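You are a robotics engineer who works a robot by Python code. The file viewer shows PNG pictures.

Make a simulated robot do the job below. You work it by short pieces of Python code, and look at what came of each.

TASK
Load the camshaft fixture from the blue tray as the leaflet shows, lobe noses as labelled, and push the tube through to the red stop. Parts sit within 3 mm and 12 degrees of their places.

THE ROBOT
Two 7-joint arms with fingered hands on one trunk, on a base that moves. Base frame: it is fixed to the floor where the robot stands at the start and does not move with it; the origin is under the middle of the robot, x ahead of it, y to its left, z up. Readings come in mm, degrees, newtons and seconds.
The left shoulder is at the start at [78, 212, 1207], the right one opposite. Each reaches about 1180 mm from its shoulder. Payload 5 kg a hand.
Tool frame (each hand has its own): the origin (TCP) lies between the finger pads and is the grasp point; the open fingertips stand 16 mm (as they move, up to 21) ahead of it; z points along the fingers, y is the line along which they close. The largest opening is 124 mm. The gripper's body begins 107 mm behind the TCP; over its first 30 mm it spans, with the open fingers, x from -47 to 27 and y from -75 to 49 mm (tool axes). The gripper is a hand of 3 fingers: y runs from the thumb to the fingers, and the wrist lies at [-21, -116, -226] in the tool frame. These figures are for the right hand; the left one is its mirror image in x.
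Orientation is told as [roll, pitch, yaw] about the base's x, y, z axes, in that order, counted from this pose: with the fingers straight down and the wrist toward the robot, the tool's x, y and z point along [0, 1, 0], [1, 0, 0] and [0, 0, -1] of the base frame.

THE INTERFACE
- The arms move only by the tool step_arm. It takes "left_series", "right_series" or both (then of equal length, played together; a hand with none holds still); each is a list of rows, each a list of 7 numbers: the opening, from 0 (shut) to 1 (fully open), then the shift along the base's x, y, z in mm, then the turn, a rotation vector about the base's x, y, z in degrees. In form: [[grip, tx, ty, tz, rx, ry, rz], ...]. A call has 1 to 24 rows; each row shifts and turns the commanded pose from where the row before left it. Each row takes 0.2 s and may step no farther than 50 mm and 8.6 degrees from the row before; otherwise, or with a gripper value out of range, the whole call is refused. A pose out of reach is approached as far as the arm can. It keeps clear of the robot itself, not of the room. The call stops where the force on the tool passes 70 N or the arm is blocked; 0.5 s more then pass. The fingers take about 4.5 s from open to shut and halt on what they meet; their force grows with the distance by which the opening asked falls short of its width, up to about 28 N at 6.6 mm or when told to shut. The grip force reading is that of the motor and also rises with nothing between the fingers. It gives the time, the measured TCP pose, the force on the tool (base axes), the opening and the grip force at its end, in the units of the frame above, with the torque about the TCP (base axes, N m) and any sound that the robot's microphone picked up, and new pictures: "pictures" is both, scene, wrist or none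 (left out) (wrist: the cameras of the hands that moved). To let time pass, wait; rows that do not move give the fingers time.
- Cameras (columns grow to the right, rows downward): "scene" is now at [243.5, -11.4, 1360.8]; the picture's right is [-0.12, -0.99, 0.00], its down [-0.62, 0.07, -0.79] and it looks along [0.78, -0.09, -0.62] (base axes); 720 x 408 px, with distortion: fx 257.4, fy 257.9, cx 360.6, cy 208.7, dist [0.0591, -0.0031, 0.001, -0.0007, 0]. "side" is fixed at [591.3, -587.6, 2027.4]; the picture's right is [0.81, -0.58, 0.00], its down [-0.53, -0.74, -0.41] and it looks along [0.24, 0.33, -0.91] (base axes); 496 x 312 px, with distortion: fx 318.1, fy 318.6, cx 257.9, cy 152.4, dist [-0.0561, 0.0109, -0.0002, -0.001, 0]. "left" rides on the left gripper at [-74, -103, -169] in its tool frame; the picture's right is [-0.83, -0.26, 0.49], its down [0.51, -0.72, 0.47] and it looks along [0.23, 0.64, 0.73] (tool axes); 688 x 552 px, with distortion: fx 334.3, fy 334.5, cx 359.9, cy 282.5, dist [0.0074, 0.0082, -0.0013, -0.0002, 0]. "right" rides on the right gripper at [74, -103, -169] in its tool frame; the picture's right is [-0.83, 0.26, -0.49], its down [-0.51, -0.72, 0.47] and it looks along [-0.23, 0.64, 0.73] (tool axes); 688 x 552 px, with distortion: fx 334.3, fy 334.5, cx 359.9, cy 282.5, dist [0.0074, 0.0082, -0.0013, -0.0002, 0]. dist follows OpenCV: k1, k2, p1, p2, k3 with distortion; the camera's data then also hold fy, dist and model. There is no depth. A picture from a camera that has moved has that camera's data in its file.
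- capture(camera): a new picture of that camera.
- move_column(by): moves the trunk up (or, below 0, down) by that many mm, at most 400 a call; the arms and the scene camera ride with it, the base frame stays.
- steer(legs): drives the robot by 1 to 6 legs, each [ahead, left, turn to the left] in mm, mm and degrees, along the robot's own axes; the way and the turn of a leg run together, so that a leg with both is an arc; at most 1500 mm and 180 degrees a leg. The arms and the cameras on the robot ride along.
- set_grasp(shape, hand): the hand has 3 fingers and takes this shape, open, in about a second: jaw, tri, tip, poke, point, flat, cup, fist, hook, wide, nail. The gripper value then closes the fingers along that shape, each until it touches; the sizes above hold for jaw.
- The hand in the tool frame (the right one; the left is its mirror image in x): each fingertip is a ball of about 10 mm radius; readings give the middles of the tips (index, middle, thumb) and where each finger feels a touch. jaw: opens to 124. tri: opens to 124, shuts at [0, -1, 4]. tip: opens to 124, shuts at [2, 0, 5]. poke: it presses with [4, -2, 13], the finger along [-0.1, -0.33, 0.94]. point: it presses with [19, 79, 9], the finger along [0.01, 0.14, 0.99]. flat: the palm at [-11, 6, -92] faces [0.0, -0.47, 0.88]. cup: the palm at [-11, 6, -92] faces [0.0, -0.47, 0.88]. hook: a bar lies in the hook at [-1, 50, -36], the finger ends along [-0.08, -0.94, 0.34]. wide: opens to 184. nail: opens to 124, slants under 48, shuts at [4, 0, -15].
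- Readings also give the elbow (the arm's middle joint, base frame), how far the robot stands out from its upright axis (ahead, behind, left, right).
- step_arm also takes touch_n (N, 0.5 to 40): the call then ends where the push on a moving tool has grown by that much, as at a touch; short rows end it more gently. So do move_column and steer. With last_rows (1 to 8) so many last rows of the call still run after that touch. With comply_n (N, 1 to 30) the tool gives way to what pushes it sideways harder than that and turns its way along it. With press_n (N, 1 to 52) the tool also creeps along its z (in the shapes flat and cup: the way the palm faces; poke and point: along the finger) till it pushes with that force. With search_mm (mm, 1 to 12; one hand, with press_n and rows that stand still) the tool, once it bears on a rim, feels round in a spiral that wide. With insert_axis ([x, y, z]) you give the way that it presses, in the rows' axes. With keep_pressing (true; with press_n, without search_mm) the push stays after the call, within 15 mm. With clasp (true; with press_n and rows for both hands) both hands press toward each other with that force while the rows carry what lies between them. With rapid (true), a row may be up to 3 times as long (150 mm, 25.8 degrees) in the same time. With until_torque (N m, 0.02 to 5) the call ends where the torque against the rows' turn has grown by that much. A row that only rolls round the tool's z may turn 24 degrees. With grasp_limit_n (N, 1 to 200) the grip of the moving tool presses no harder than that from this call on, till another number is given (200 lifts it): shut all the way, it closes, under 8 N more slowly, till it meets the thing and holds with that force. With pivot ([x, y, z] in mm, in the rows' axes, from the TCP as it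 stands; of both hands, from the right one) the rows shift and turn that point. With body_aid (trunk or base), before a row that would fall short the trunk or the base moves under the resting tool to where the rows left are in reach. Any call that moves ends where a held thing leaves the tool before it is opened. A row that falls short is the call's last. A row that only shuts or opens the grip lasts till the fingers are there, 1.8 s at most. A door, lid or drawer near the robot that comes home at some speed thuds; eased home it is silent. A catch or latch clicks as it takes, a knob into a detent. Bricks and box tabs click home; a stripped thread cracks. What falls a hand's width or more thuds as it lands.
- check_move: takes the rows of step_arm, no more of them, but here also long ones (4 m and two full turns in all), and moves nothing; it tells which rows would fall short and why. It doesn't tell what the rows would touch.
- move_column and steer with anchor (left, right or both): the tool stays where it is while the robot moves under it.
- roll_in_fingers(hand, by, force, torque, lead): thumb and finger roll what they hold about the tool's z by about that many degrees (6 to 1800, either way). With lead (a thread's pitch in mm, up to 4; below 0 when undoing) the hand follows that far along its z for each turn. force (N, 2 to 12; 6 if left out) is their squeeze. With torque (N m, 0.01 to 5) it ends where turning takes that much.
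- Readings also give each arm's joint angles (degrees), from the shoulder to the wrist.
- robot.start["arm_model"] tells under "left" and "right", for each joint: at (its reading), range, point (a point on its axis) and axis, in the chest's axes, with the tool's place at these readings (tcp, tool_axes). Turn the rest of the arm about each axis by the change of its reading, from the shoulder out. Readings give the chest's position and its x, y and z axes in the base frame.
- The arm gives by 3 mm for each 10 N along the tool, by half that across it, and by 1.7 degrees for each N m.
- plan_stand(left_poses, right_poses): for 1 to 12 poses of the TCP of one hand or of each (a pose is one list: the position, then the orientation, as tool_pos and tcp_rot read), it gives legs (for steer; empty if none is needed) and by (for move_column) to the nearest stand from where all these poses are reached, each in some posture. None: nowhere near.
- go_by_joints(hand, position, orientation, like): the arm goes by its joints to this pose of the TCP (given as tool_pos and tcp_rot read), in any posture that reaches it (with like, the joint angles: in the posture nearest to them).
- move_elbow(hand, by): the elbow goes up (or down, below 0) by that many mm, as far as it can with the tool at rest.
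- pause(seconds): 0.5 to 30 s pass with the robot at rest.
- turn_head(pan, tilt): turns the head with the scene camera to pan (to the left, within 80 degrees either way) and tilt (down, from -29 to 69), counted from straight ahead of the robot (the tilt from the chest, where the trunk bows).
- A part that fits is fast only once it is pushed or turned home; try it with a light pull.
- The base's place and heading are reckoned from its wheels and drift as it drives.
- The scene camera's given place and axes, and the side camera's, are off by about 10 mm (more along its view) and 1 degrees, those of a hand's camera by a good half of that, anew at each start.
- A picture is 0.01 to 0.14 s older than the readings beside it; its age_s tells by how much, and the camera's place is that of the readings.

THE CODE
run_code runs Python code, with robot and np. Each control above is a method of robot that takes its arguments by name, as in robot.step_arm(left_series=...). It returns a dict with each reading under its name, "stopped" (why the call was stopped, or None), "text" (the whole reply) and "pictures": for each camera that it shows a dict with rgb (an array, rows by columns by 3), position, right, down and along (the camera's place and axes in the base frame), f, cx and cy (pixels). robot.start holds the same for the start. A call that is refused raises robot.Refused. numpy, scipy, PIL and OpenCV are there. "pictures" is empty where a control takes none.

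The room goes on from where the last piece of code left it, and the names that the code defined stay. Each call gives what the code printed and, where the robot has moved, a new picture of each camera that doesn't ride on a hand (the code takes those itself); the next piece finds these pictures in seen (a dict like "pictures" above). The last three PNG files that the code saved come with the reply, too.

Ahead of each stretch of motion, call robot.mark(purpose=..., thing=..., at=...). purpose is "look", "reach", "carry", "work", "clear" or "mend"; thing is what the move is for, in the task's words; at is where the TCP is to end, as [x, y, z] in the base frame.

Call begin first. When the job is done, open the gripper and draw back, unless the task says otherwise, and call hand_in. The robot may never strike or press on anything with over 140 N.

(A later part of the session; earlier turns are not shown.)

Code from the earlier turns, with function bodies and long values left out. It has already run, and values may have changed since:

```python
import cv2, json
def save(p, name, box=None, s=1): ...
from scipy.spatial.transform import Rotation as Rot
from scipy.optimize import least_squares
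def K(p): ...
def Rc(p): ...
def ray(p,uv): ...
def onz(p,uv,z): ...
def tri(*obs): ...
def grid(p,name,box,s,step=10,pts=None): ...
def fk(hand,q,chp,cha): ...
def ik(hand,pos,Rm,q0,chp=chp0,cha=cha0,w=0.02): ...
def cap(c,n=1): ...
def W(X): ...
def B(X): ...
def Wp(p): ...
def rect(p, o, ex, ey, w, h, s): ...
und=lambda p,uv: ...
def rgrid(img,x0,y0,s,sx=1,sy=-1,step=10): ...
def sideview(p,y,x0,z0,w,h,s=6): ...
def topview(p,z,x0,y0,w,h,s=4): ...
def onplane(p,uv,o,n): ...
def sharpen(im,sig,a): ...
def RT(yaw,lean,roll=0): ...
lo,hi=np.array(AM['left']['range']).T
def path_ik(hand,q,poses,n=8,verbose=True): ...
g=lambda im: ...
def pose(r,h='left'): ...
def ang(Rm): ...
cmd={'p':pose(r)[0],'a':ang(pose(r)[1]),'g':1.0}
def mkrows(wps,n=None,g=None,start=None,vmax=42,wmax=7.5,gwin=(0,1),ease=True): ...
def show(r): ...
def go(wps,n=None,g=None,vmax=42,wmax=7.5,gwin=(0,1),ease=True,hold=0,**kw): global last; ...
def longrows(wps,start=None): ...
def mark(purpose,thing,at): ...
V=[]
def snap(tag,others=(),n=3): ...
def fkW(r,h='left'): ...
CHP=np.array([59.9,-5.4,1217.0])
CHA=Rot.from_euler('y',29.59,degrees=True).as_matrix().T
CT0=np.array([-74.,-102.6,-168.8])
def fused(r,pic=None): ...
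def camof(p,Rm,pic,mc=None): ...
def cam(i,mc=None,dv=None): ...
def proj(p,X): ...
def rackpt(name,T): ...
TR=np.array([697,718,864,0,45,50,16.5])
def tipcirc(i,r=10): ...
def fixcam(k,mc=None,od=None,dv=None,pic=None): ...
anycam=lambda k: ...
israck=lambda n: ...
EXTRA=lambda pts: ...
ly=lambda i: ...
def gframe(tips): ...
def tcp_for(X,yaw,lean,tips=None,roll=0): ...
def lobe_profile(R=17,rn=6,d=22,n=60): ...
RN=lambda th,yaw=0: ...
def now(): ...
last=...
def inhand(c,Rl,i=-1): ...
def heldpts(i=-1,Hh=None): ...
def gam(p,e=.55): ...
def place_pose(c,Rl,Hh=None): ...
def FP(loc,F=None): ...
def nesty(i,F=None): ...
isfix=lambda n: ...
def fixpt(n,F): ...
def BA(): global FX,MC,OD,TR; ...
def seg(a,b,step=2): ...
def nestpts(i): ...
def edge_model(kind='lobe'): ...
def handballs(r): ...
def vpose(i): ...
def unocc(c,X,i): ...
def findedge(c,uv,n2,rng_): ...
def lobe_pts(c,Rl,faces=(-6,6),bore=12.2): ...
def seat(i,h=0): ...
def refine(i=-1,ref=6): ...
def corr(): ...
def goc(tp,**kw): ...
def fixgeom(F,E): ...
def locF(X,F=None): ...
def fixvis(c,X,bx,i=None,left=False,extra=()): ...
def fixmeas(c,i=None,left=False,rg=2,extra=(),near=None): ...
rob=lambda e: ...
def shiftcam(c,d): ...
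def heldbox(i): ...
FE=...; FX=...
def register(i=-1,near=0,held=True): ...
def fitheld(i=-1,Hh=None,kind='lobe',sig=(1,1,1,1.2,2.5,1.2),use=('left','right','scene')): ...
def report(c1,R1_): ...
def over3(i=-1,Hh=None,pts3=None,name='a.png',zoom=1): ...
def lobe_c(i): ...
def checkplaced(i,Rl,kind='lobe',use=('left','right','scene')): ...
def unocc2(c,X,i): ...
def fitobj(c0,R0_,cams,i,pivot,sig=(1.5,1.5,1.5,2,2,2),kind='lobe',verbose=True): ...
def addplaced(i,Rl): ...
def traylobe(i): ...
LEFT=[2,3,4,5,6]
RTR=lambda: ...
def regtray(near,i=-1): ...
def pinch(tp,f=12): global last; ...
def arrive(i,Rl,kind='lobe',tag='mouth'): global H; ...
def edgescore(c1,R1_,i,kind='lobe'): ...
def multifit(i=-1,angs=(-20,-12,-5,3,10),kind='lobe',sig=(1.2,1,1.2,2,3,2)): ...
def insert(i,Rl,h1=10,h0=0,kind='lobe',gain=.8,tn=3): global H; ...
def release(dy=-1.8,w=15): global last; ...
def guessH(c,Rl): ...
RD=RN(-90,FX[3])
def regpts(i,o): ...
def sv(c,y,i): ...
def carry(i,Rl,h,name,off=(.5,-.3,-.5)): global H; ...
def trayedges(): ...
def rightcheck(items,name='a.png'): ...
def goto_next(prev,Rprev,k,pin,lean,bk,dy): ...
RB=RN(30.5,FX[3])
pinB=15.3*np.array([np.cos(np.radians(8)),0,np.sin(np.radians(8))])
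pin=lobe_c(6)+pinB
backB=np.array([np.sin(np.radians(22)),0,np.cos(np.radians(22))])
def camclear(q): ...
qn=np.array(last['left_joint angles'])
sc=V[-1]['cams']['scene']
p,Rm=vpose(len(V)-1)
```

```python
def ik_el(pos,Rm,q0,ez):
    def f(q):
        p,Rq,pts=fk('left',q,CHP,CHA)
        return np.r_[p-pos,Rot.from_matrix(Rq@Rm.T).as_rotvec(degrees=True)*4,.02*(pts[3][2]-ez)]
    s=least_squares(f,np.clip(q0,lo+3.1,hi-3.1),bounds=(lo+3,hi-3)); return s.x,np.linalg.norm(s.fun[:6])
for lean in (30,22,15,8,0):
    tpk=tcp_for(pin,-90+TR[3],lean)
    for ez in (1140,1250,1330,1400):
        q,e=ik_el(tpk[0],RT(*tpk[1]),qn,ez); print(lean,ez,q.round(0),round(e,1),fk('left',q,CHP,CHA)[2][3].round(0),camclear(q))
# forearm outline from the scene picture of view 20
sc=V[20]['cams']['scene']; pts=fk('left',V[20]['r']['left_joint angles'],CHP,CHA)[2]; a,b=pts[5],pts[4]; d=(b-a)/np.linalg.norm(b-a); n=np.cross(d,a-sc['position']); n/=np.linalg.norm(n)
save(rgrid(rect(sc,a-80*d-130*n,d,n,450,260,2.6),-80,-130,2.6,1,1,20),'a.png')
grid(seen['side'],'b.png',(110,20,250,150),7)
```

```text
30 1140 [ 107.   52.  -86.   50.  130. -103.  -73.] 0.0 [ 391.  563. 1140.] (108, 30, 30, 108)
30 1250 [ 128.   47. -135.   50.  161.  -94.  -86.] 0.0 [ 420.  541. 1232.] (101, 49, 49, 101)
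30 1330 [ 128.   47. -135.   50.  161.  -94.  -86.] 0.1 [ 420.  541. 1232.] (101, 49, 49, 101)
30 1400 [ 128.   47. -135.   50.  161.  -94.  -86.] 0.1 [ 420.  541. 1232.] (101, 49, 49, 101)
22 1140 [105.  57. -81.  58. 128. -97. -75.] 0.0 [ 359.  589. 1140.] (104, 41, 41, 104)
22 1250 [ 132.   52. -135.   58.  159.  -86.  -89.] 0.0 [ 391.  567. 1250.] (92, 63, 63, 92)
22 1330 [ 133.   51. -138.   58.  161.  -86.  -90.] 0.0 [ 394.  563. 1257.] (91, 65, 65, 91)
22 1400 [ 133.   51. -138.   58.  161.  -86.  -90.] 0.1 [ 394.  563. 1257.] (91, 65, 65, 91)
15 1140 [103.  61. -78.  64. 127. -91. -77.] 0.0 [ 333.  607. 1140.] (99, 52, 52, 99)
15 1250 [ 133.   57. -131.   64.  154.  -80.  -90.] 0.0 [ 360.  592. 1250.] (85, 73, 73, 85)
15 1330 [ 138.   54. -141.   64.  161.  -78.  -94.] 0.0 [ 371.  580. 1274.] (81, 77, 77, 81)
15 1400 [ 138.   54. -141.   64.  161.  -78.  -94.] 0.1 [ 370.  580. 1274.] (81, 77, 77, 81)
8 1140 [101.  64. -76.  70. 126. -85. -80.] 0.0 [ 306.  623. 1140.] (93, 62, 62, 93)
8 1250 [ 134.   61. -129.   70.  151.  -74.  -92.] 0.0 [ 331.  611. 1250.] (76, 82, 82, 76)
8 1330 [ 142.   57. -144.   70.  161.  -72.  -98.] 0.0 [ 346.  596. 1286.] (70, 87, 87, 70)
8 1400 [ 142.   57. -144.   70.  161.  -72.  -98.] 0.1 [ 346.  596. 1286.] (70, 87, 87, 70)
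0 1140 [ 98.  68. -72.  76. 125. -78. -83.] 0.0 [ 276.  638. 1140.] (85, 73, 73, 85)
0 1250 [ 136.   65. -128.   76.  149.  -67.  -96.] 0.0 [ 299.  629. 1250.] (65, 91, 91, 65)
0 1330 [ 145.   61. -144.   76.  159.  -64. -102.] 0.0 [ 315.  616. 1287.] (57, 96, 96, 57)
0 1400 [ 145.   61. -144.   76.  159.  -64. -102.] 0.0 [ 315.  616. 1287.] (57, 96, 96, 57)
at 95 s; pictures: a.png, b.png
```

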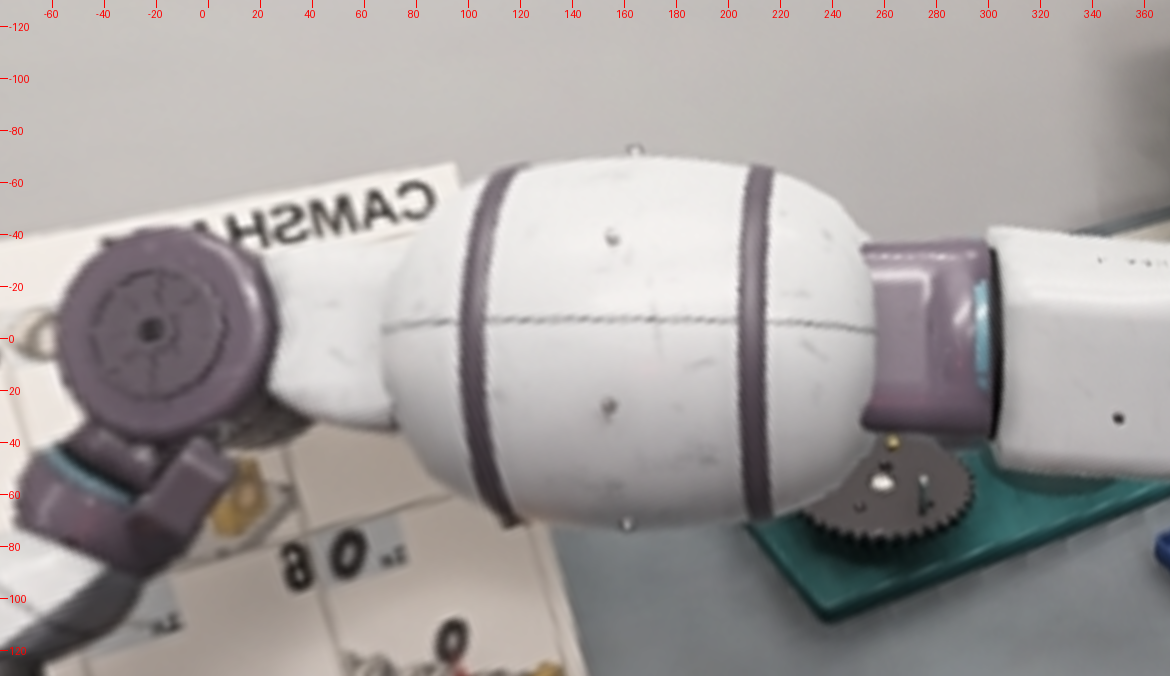

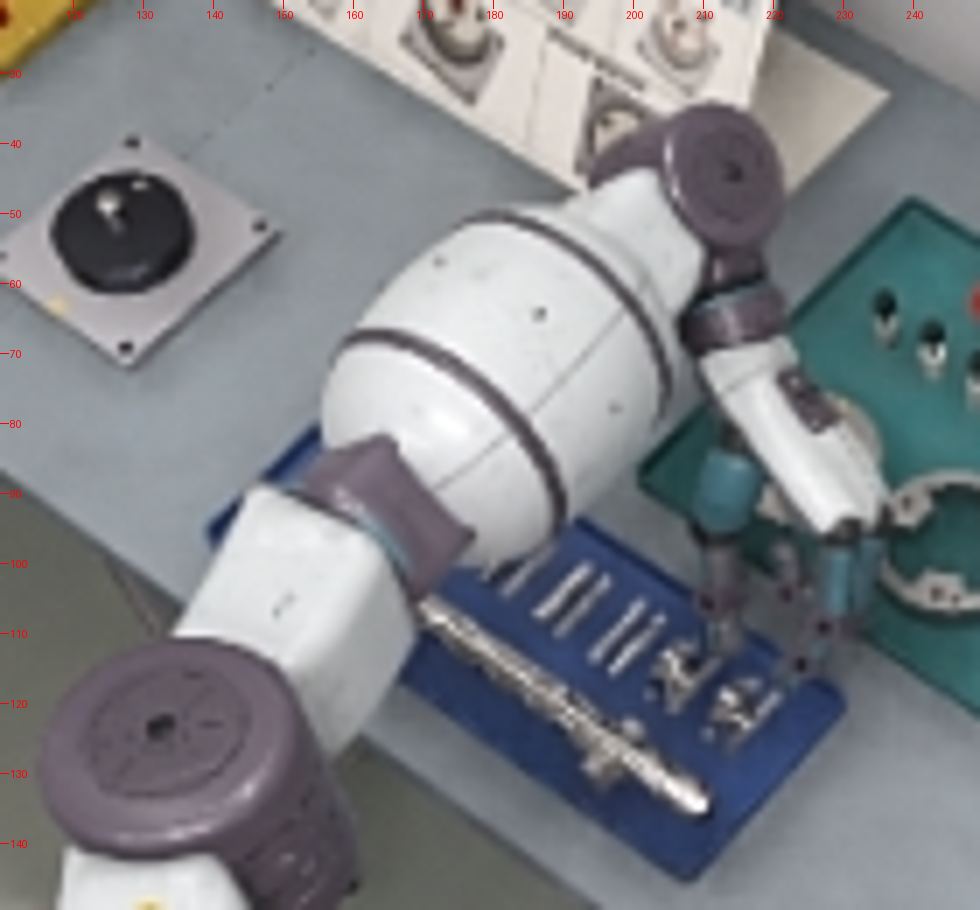

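```python
def hub(c,X,w=4):
    uv=proj(c,X)[0]; g_=cv2.GaussianBlur(c['rgb'].astype(np.float32).mean(2),(0,0),1.0 if c['f']<300 else 1.6)
    x0,y0=int(round(uv[0])),int(round(uv[1])); sub=cv2.resize(g_[y0-w:y0+w+1,x0-w:x0+w+1],None,fx=10,fy=10,interpolation=cv2.INTER_CUBIC); y,x=np.unravel_index(sub.argmin(),sub.shape)
    return np.array([x0-w+(x+.5)/10-.5,y0-w+(y+.5)/10-.5])
ims=[]
for i in (7,8,11,12,13,16,17,19,20):
    p,Rm=vpose(i); C=V[i]['cams']; ti=np.array(V[i]['r']['left_fingertips'][0]); X=p+Rm@(ti+[-10,14,-17])
    X,e=tri((C['scene'],hub(C['scene'],X,2)),(C['right'],hub(C['right'],X,4))); print(i,ti,V[i]['r']['left_opening'],(X-p)@Rm-ti,e)
```

```text
7 [-2.8 11.   6.2] 3.4 [-2.48 13.73 -9.6 ] [array([1.3, 1.1]), array([-1.2, -3.2])]
8 [-2.8 11.   6.2] 3.4 [-17.85  15.07 -17.6 ] [array([-1.7, -1.5]), array([1.4, 4.4])]
11 [-3.5 13.   3.3] 11.3 [ -8.58  12.49 -13.14] [array([0.1, 0.1]), array([-0.1, -0.2])]
12 [-3.5 13.   3.3] 11.3 [-10.44  12.58 -14.13] [array([-0., -0.]), array([0. , 0.1])]
13 [-3.5 13.   3.3] 11.3 [ -9.91  12.38 -13.8 ] [array([0., 0.]), array([-0.,  0.])]
16 [-3.2 10.9  5.8] 8.4 [ -9.75  10.98 -15.77] [array([-0.1, -0.1]), array([0.1, 0.2])]
17 [-3.2 10.9  5.8] 8.0 [-3.9  17.01 -9.04] [array([1.5, 1. ]), array([-1.2, -3.1])]
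19 [-2.9 11.9  5.4] 7.4 [-10.2   10.69 -15.73] [array([0., 0.]), array([-0., -0.])]
20 [-2.9 11.9  5.4] 7.4 [-11.66  10.08 -16.32] [array([-0., -0.]), array([-0.,  0.])]
at 95 s; pictures: none, as the robot has not moved
```

```python
LB=17
tp=tcp_for(pin+24*backB,-90+TR[3],LB)
mark('mend','lobe 5: free the wrist camera from the forearm',tp[0])
go([tp],wmax=6)
last=robot.move_elbow(hand='left',by=115); show(last); print(camclear(np.array(last['left_joint angles'])))
snap('near6b',['scene'],6); Xw=regtray(6); c=cam(len(V)-1)
grid(gam(c,.7),'b.png',(290,300,440,552),4.5,pts=proj(c,np.vstack([Xw]+[lobe_pts(lobe_c(k),RN(-30,TR[3])) for k in(5,6)]))); save(c,'a.png')
```

```text
t 96.3 stop None | p [719.82 481.08 910.7 ] a [-82.6   16.62  -5.75] | cmd [719.39 481.31 910.7 ] [-82.13  16.63  -5.92] | F [-0.48  0.15 -0.2 ] T [-0.02  0.03  0.  ] open 21.1 gf 0.1
   tips [[-1.4, 19.7, 5.6], [12.9, -4.7, -57.5], [-0.5, -21.4, 3.3]] q [104.4, 58.5, -76.1, 60.9, 125.5, -95.5, -75.1] elbow [ 350.  595. 1141.] chest z 1215.0
    left joints allow a turn about the tool's z of : [30.0, -250.0]
t 98.4 stop None | p [719.63 481.46 910.3 ] a [-82.5   16.61  -5.78] | cmd [719.39 481.31 910.7 ] [-82.13  16.63  -5.92] | F [-0.24 -0.76  0.  ] T [-0.03 -0.01  0.02] open 21.1 gf 0.0
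   tips [[-1.4, 19.7, 5.6], [12.9, -4.7, -57.5], [-0.5, -21.4, 3.3]] q [134.1, 54.3, -132.0, 60.8, 155.7, -83.8, -89.2] elbow [ 374.  580. 1254.] chest z 1215.7
(89, 67, 67, 89)
view 22 near6b
  regtray [-1.04  0.05  0.03 -0.02  0.01  0.05] 90
at 98 s; pictures: scene, side, b.png, a.png
```

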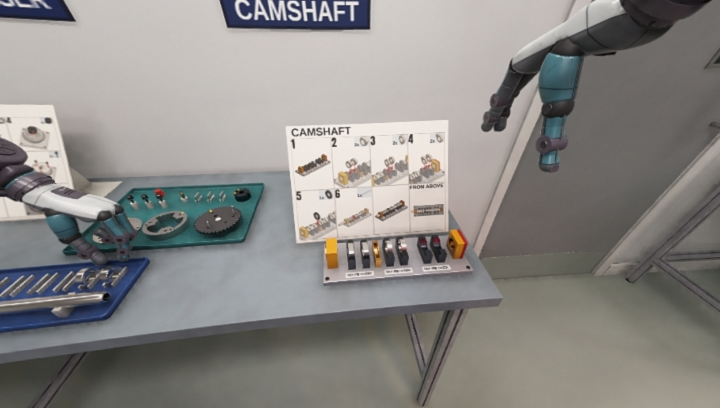

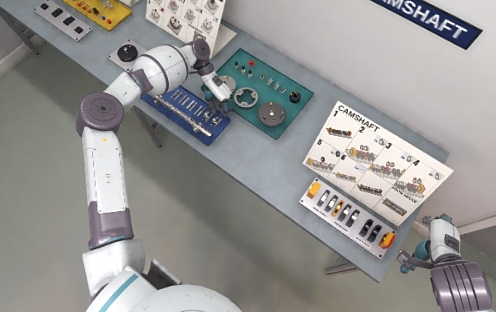

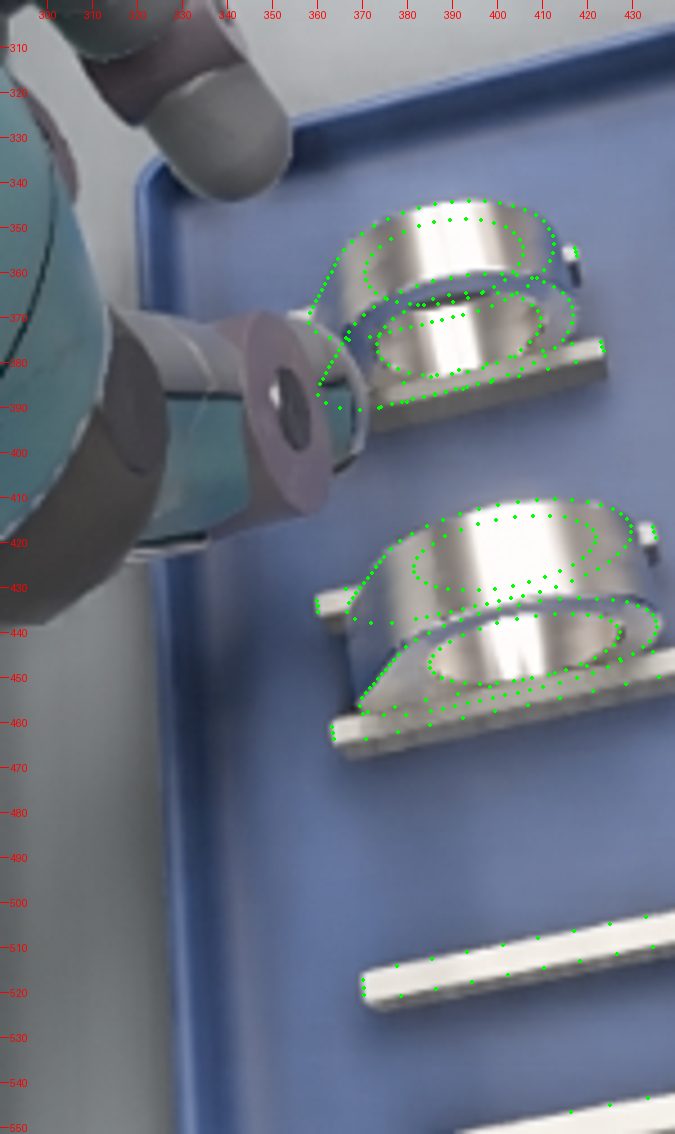

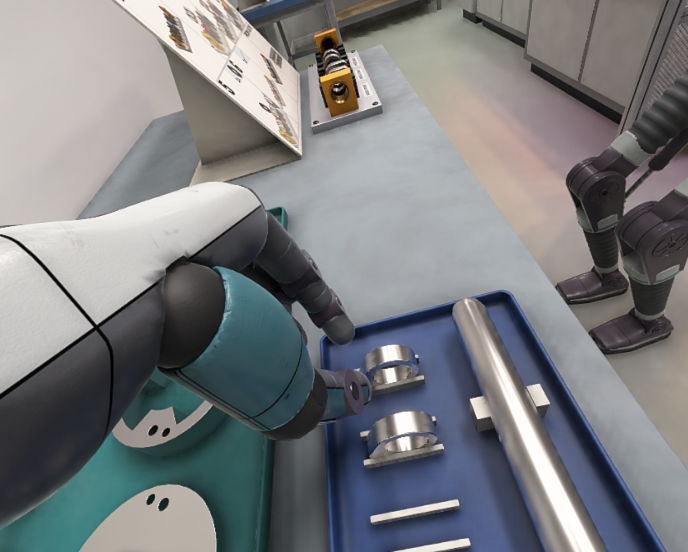

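```python
mark('reach','lobe 5',tcp_for(pin,-90+TR[3],LB)[0])
ok=pinch(tcp_for(pin,-90+TR[3],LB))
if ok:
    H=guessH(lobe_c(6),RN(-30,TR[3])); LEFT.remove(6)
    tt=np.array([(np.array(t)-H[0])@H[1] for t in last['left_touch'] if t]); print(tt)
    if np.all(np.abs(np.hypot(tt[:,0],tt[:,2])-15.2)<2.8) and abs(tt[0,1]-tt[1,1])>10 and carry(6,RB,20,'lobe 5',(.3,-.5,0)):
        snap('mouth6',['scene','right'],8); register(near=nesty(6)); H=multifit(angs=(-6,0,6),sig=(1.2,1,1.2,2.5,3,2.5)); print(nesty(6)); over3(pts3=np.vstack([heldpts(),nestpts(6)]),zoom=1.3); save(V[-1]['left'],'b.png',s=1.5)
```

```text
t 99.9 stop None | p [710.71 481.49 887.5 ] a [-82.08  16.67  -5.92] | cmd [711.1  480.81 888.41] [-81.73  16.68  -6.04] | F [-0.45  0.56  0.5 ] T [-0.01  0.01 -0.02] open 21.1 gf 0.0
   tips [[-1.4, 19.7, 5.6], [12.9, -4.7, -57.5], [-0.5, -21.4, 3.3]] q [129.0, 56.7, -124.5, 62.2, 150.7, -83.0, -87.2] elbow [ 365.  592. 1234.] chest z 1217.0
    left joints allow a turn about the tool's z of : [70.0, -250.0]
t 101.4 stop None | p [710.74 481.58 887.6 ] a [-81.98  16.56  -5.93] | cmd [711.1  480.81 888.41] [-81.73  16.68  -6.04] | F [ 0.   0.  -0.2] T [-0.01 -0.02  0.03] open 9.9 gf 11.7
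   tips [[-3.1, 10.6, 5.3], [13.0, -5.2, -64.4], [0.5, -16.1, 2.4]] q [129.0, 56.7, -124.5, 62.2, 150.7, -82.9, -87.2] elbow [ 365.  592. 1234.] chest z 1216.9
    left_mean force : [-0.16, 0.25, -0.12]
    left_touch : [[-2.1, 3.9, 4.2], None, [-1.3, -7.8, 2.8]]
    right_mean force : [0.05, -0.02, 0.01]
    left joints allow a turn about the tool's z of : [70.0, -250.0]
[[12.8  -5.71  8.83]
 [12.2   6.08  8.92]]
every row is in reach (array([ 680.4 , -260.38,  943.7 ]), array([-89.44, -43.52,  -8.32]))
t 106.7 stop None | p [ 680.75 -259.53  941.5 ] a [-89.45 -43.56  -8.02] | cmd [ 680.4  -260.38  943.7 ] [-89.44 -43.52  -8.32] | F [ 0.03 -0.22 -0.4 ] T [ 0.02  0.   -0.02] open 7.7 gf 11.6
   tips [[-2.8, 12.3, 5.1], [12.0, -2.9, -71.1], [-0.5, -15.2, 2.6]] q [118.3, 17.1, -101.8, 111.7, 24.6, -45.5, 24.6] elbow [ 543.  314. 1191.] chest z 1215.6
    left_touch : [[-1.4, 5.1, 6.1], None, [-2.2, -7.2, 3.6]]
    left joints allow a turn about the tool's z of : [40.0, -160.0]
view 23 mouth6
  reg left [ 1.34  0.32 -0.27  0.02  0.05 -0.11] 274
  reg right [-0.15 -0.01 -0.03 -0.01 -0.02  0.01] 375
  reg scene [-0.03 -0.01 -0.07  0.02  0.03 -0.  ] 623
  fit d [-1.35  0.69 -0.12 -0.09  6.75 -1.17] sd [0.43 0.32 0.21 0.35 1.14 0.3 ] n [173, 18, 54] cost 32.7
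  in fixture frame: centre [   0.65 -214.32   18.26] yaw -1.32 roll 0.17 nose 29.8
-6 [165.42   4.21   5.12] 174.8 pinch in lobe [13.92 -0.99  8.03]
  fit d [-1.32  0.87 -0.12 -0.24  1.97 -1.31] sd [0.42 0.31 0.21 0.35 1.13 0.3 ] n [170, 19, 53] cost 28.4
  in fixture frame: centre [   0.38 -214.14   18.41] yaw -1.43 roll 0.11 nose 28.6
0 [166.2    4.78   5.19] 176.2 pinch in lobe [13.92 -1.16  8.07]
  fit d [-1.3   1.03 -0.11 -0.41 -2.83 -1.37] sd [0.42 0.3  0.21 0.34 1.15 0.32] n [169, 21, 52] cost 32.6
  in fixture frame: centre [   0.12 -213.98   18.56] yaw -1.48 roll 0.05 nose 27.4
6 [161.03   5.15   5.24] 171.4 pinch in lobe [13.91 -1.32  8.1 ]
-215.46336635041118
at 107 s; pictures: scene, side, a.png, b.png
```

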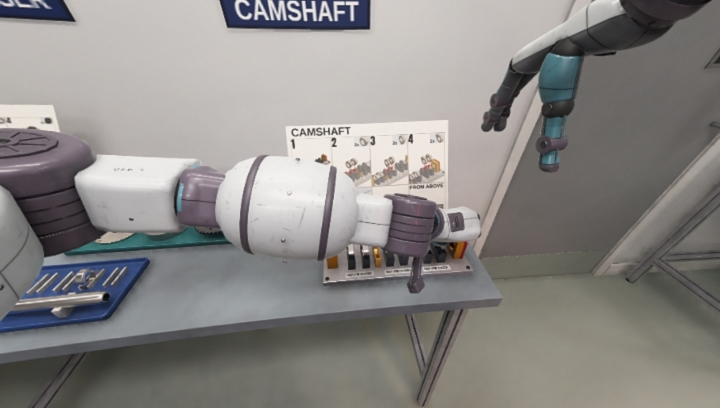

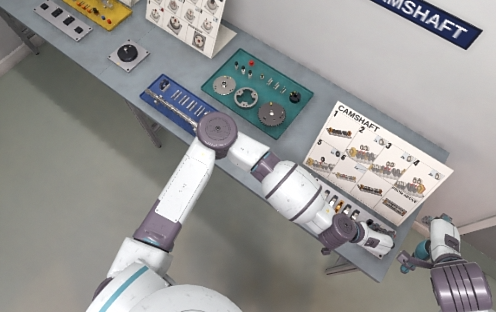

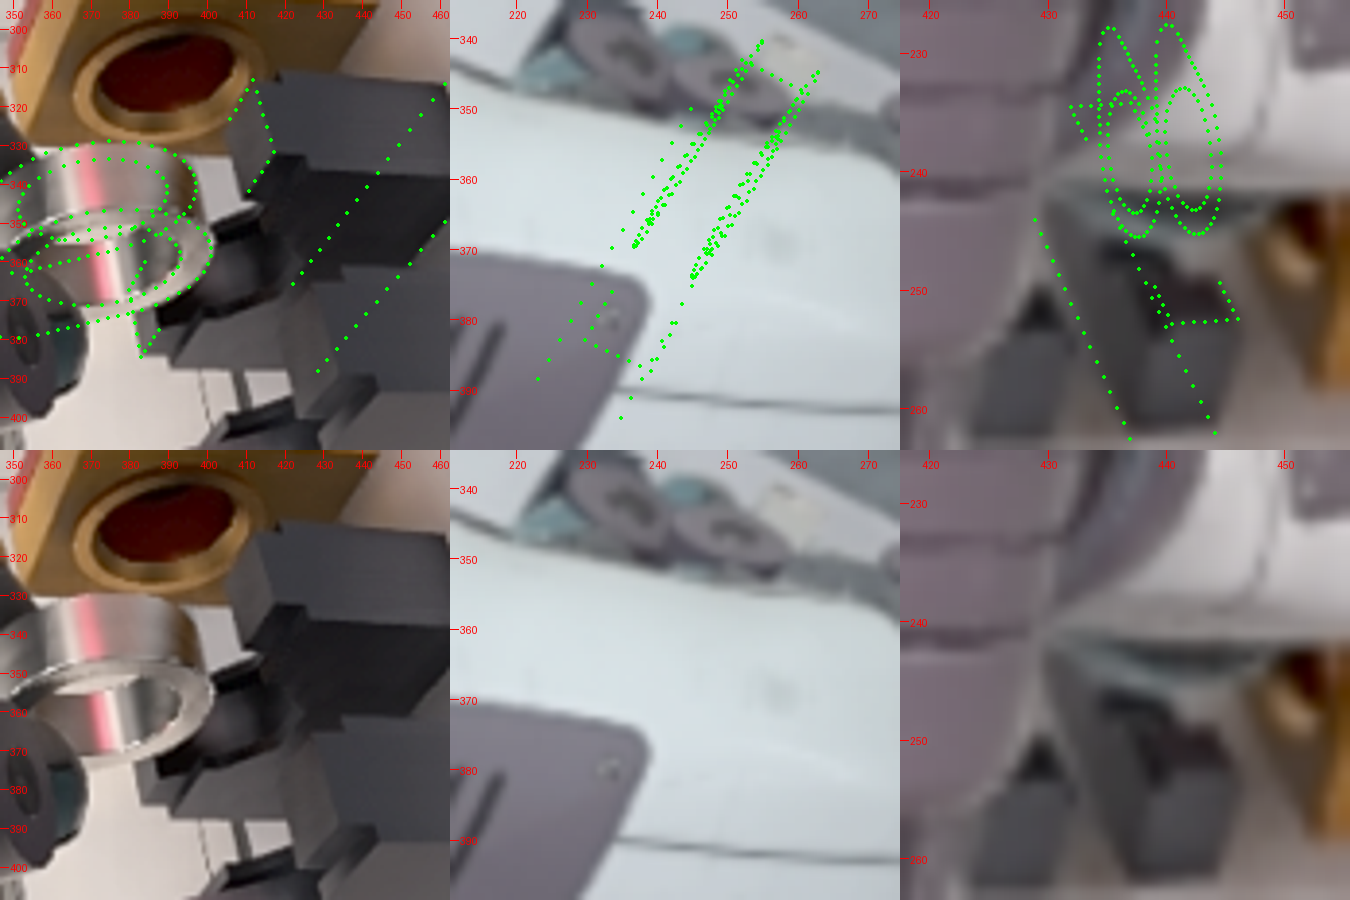

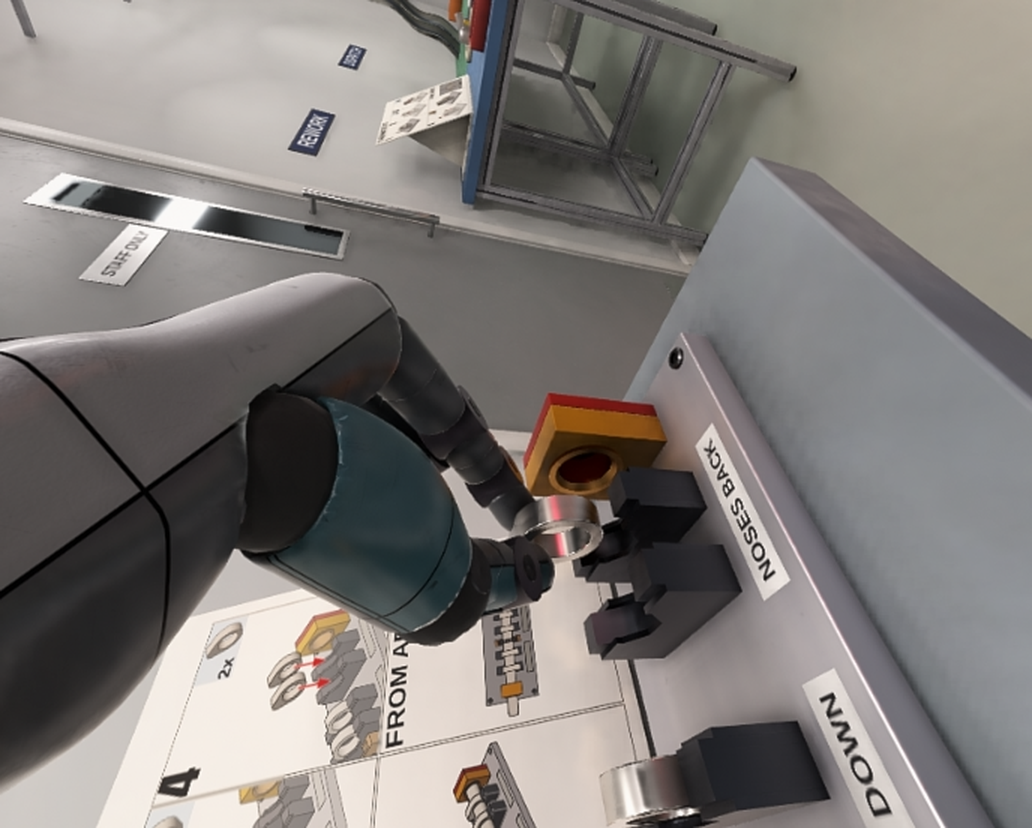

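```python
def fit_left(i=-1,off=.1,sy=.25,kind='lobe'):
    i=i%len(V); p,Rm=vpose(i); t=np.array(V[i]['r']['left_fingertips']); m=(t[0]+t[2])/2+[0,off,0]; d=H[1][:,1]; c_t=H[0]-d*((H[0]-m)@d)
    c1,R1_=fitobj(p+Rm@c_t,Rm@H[1],[(V[i]['cams']['left'],2.5,.05)],i,p+Rm@m,(1.5,sy,1.5,2.5,2.5,2.5),kind); report(c1,R1_); Hh=(Rm.T@(c1-p),Rm.T@R1_); print('  pinch in part',(m-Hh[0])@Hh[1],'normal',Hh[1][:,1].round(3).tolist()); return Hh
H2=fit_left()
C=V[-1]['cams']; X,T,bx=fixgeom(FX,FE); vis=fixvis(C['left'],X,bx,len(V)-1,True,heldbox(len(V)-1))
grid(gam(C['left']),'a.png',(330,250,510,450),5.5,pts=proj(C['left'],np.vstack([FP(X[vis]),heldpts(Hh=H2)])))
def stretch(im):
    f=im.astype(float); a,b=np.percentile(f,[2,99]); return np.clip((f-a)/(b-a)*255,0,255).astype(np.uint8)
p,Rm=vpose(len(V)-1); nose=p+Rm@(H2[0]+H2[1]@[25.5,0,3]); print(nose,seat(6))
im=stretch(rect(C['right'],[720,-235,nose[2]],[0,-1,0],[-1,0,0],50,50,16))
for Hh,col in((H,(255,0,0)),(H2,(0,255,0))):
    for x,y,z in [onz(C['right'],uv,nose[2]) for uv in proj(C['right'],heldpts(Hh=Hh))]: cv2.circle(im,(int((-235-y)*16),int((720-x)*16)),1,col,-1)
save(rgrid(im,-235,720,16,-1,-1,5),'b.png')
```

```text
fit d [ 0.97  0.24 -0.44  0.57 -1.24  0.04] sd [0.36 0.22 0.16 0.34 1.02 0.32] n [172] cost 27.2
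  in fixture frame: centre [   1.61 -215.01   17.79] yaw -1.37 roll 0.72 nose 29.8
  pinch in part [13.32 -0.27  8.94] normal [0.135, -0.987, -0.088]
[ 697.23 -259.05  938.8 ] [ 674.99 -258.64  905.75]
at 107 s; pictures: a.png, b.png
```

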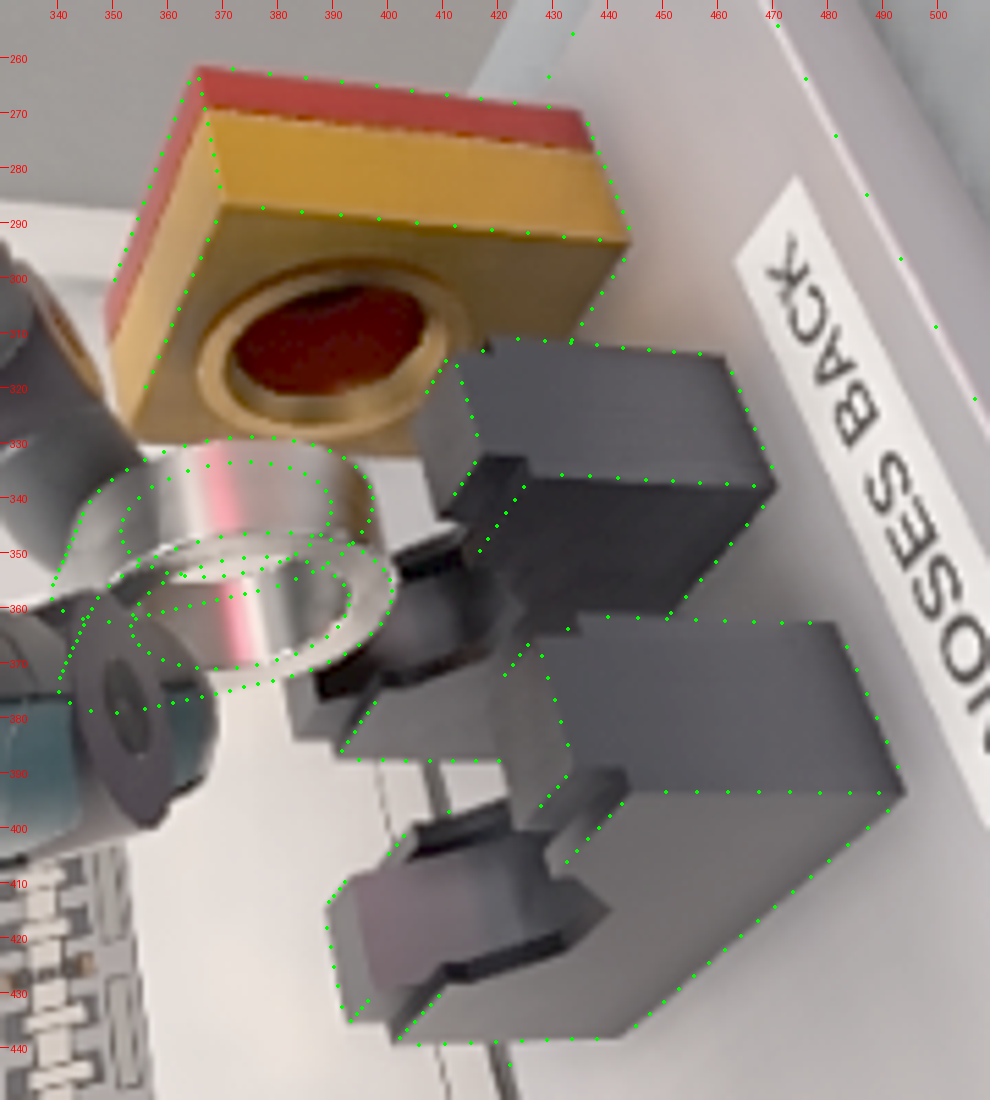

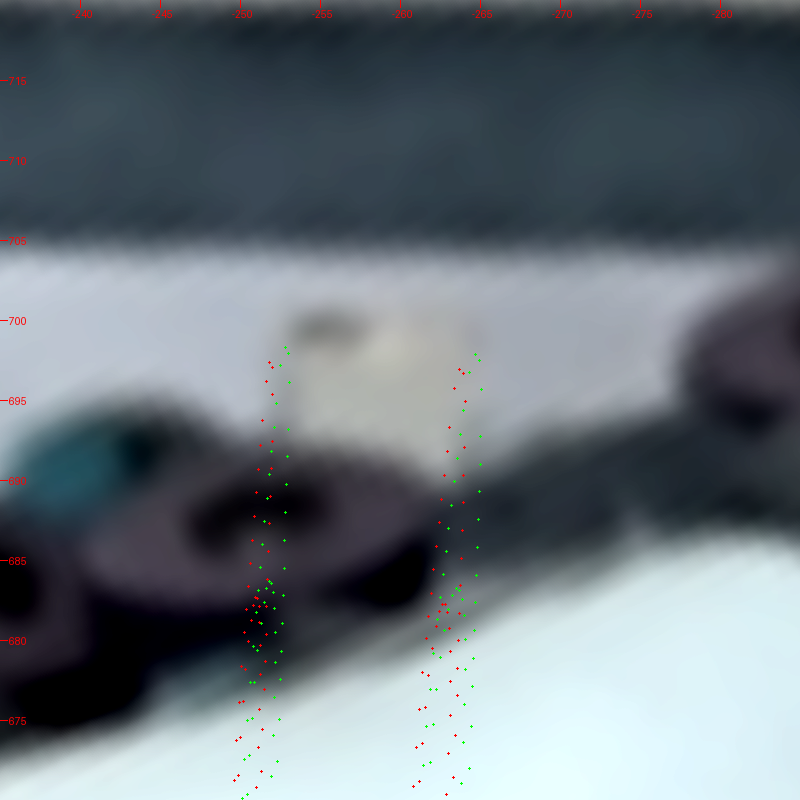

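```python
H=H2
def insertL(i,Rl,h1,h0,gain=.75,tn=3):
    global H
    p,Rm=vpose(len(V)-1); Rn=Rm@H[1]; Rl2=Rot.from_rotvec(Rot.from_matrix(Rl@Rn.T).as_rotvec()*gain).as_matrix()@Rn
    dp,da=corr(); w=[place_pose(seat(i,h),Rl2) for h in(h1,h0)]
    go([(p_+dp,a_+da) for p_,a_ in w],vmax=2.6,wmax=1.2,touch_n=tn,hold=2)
    snap(f'in{i}',['scene','right'],6); register(near=nesty(i)); H=fit_left(); print('  nest y',round(nesty(i),2))
    c=V[-1]['cams']['left']; grid(gam(c),'a.png',(310,270,470,430),6,pts=proj(c,np.vstack([heldpts(),nestpts(i)])))
insertL(6,RB,12,1.5)
```

```text
t 108.9 stop None | p [ 678.92 -259.67  927.8 ] a [-88.07 -44.2   -7.66] | cmd [ 678.63 -260.54  927.48] [-88.13 -44.18  -7.97] | F [ 0.86 -0.59 -0.5 ] T [0.01 0.02 0.  ] open 7.7 gf 11.2
   tips [[-2.8, 12.3, 5.1], [12.0, -2.9, -71.1], [-0.5, -15.2, 2.6]] q [115.8, 17.1, -101.5, 111.7, 21.2, -46.8, 25.7] elbow [ 544.  312. 1168.] chest z 1215.5
    left_mean force : [0.14, 0.36, -0.56]
    left_touch : [[-2.6, 6.0, 4.7], None, [-1.3, -7.5, 4.3]]
    right_mean force : [0.07, -0.11, 0.38]
    left joints allow a turn about the tool's z of : [40.0, -160.0]
view 24 in6
  reg left [ 0.76  0.19 -0.96  0.03  0.07 -0.07] 226
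  reg right [-0.2   0.04 -0.1  -0.01 -0.02 -0.  ] 500
  reg scene [ 0.06 -0.01 -0.05  0.    0.01  0.01] 417
  fit d [ 1.05  0.19 -0.02 -0.59  0.21  1.07] sd [0.61 0.23 0.16 0.59 1.22 0.55] n [95] cost 13.0
  in fixture frame: centre [   1.07 -215.39    2.33] yaw 0.75 roll -0.45 nose 30.1
  pinch in part [12.42 -0.18  9.48] normal [0.115, -0.989, -0.094]
  nest y -215.46
at 109 s; pictures: scene, side, a.png
```

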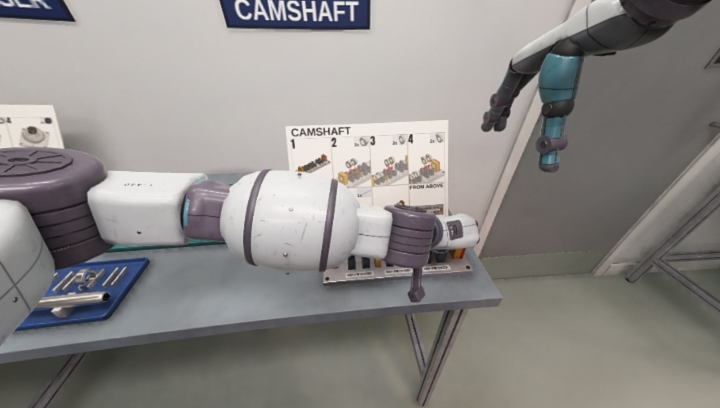

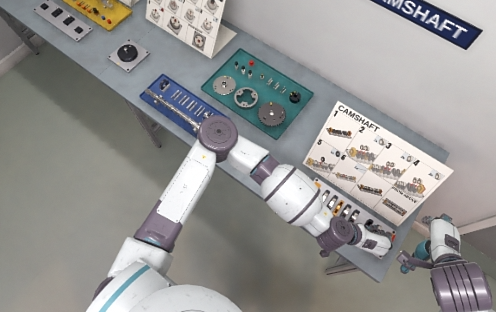

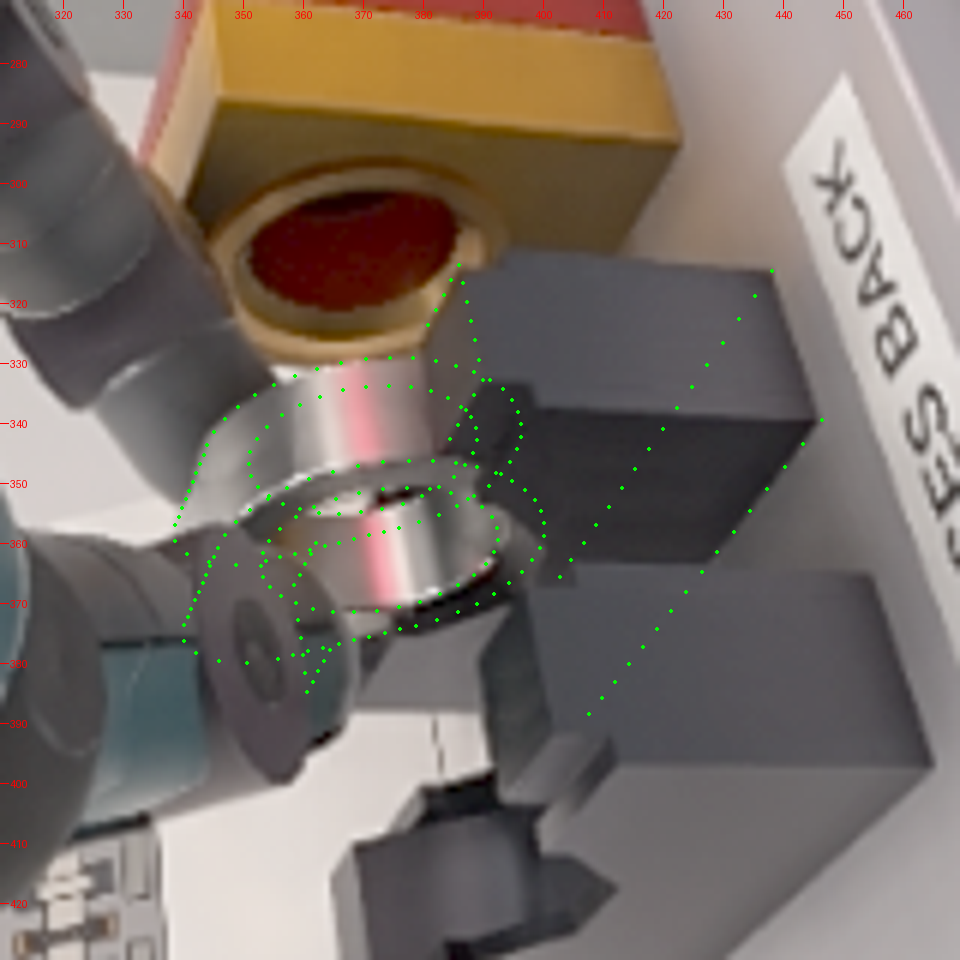

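```python
pin=lobe_c(5)+pinB; LB=16
tp=tcp_for(pin+26*backB,-90+TR[3],LB); p0,a0=cmd['p'].copy(),cmd['a'].copy()
wps=[(p0+[-3,1.6,22],a0),(p0+[-8,8,62],a0),([672,(p0[1]+tp[0][1])/2,1000],(a0+tp[1])/2),(tp[0]+[0,-10,38],tp[1]-[0,3,0]),tp]
print(robot.check_move(left_series=longrows(wps+[tcp_for(pin,-90+TR[3],LB)]))['text'])
mark('clear','lobe 5',wps[1][0])
if release(1.6):
    addplaced(6,RB); go(wps[:2],vmax=22)
    snap('rel6',['right','scene'],4); register(near=nesty(6),held=False); checkplaced(6,RB,use=('left',)); c=V[-1]['cams']['left']
    uv=proj(c,lobe_pts(seat(6),RN(30,FX[3]))); m=uv.mean(0).astype(int); grid(gam(c),'c.png',(m[0]-60,m[1]-50,m[0]+60,m[1]+50),7,pts=uv)
    mark('reach','lobe 6',tcp_for(pin,-90+TR[3],LB)[0]); go(wps[2:],g=21/124,vmax=44); print(camclear(np.array(last['left_joint angles'])))
    snap('near5',['right','scene'],6); rightcheck([(6,RB)])
    Xw=regtray(5); c=cam(len(V)-1)
    grid(gam(c,.7),'b.png',(290,290,450,490),4.5,pts=proj(c,np.vstack([Xw]+[lobe_pts(lobe_c(k),RN(-30,TR[3])) for k in(5,)])))
```

```text
every row is in reach
left fingertips at the last pose, as now bent (base frame): [[841.0, 50.0, 885.0], [865.0, 82.0, 953.0], [831.0, 75.0, 885.0]]
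t 111.1 stop None | p [ 679.18 -260.18  927.4 ] a [-88.07 -44.2   -7.66] | cmd [ 678.63 -258.94  928.08] [-88.13 -44.18  -7.97] | F [-0.06  0.13 -0.2 ] T [-0.03 -0.01 -0.01] open 13.5 gf 0.1
   tips [[-2.1, 17.4, 5.0], [13.1, -3.9, -57.6], [0.4, -18.2, 3.0]] q [115.8, 17.2, -101.5, 111.8, 21.2, -46.7, 25.7] elbow [ 542.  315. 1169.] chest z 1215.5
    left joints allow a turn about the tool's z of : [40.0, -160.0]
t 112.3 stop None | p [ 671.09 -252.33  988.  ] a [-88.07 -44.2   -7.66] | cmd [ 670.63 -252.54  989.48] [-88.13 -44.18  -7.97] | F [0.98 0.42 0.4 ] T [-0.   -0.01  0.02] open 13.5 gf 0.0
   tips [[-2.1, 17.4, 5.0], [13.1, -3.9, -57.6], [0.4, -18.2, 3.0]] q [121.5, 18.3, -99.6, 115.0, 28.0, -48.3, 24.7] elbow [ 542.  324. 1212.] chest z 1215.2
    left joints allow a turn about the tool's z of : [40.0, -150.0]
view 25 rel6
  reg left [ 0.61  0.21 -1.23  0.    0.06 -0.09] 343
  reg right [-0.02  0.04 -0.17 -0.01 -0.01  0.02] 311
  reg scene [-0.07  0.01 -0.05  0.01  0.04  0.01] 782
  fit d [-0.89  0.73  0.96  0.35 -3.88  1.53] sd [0.84 0.5  0.56 0.43 1.34 0.42] n [150] cost 16.3
  in fixture frame: centre [  -0.9  -214.74    0.96] yaw 1.54 roll 0.33 nose 34.4
t 117.2 stop None | p [720.14 526.88 910.3 ] a [-82.55  15.32  -5.61] | cmd [720.4  525.26 912.6 ] [-82.24  15.64  -5.89] | F [-0.85 -0.04  0.3 ] T [ 0.   -0.02 -0.01] open 18.8 gf 0.0
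   tips [[-2.3, 19.6, 5.1], [13.1, -3.9, -57.6], [0.2, -21.4, 3.8]] q [123.8, 57.7, -112.1, 54.9, 143.9, -90.7, -87.6] elbow [ 360.  594. 1214.] chest z 1215.6
    left joints allow a turn about the tool's z of : [40.0, -250.0]
(97, 56, 56, 97)
view 26 near5
  fit d [-0.11  0.26  1.72 -0.05 -2.19  1.7 ] sd [1.13 0.41 1.1  1.3  4.48 0.75] n [101, 159] cost 12.0
  in fixture frame: centre [  -0.11 -215.2     1.72] yaw 1.69 roll -0.06 nose 32.7
   nest y -215.46
  regtray [-1.46  0.23  0.13 -0.04  0.03  0.09] 152
at 117 s; pictures: scene, side, c.png, a.png, b.png
```

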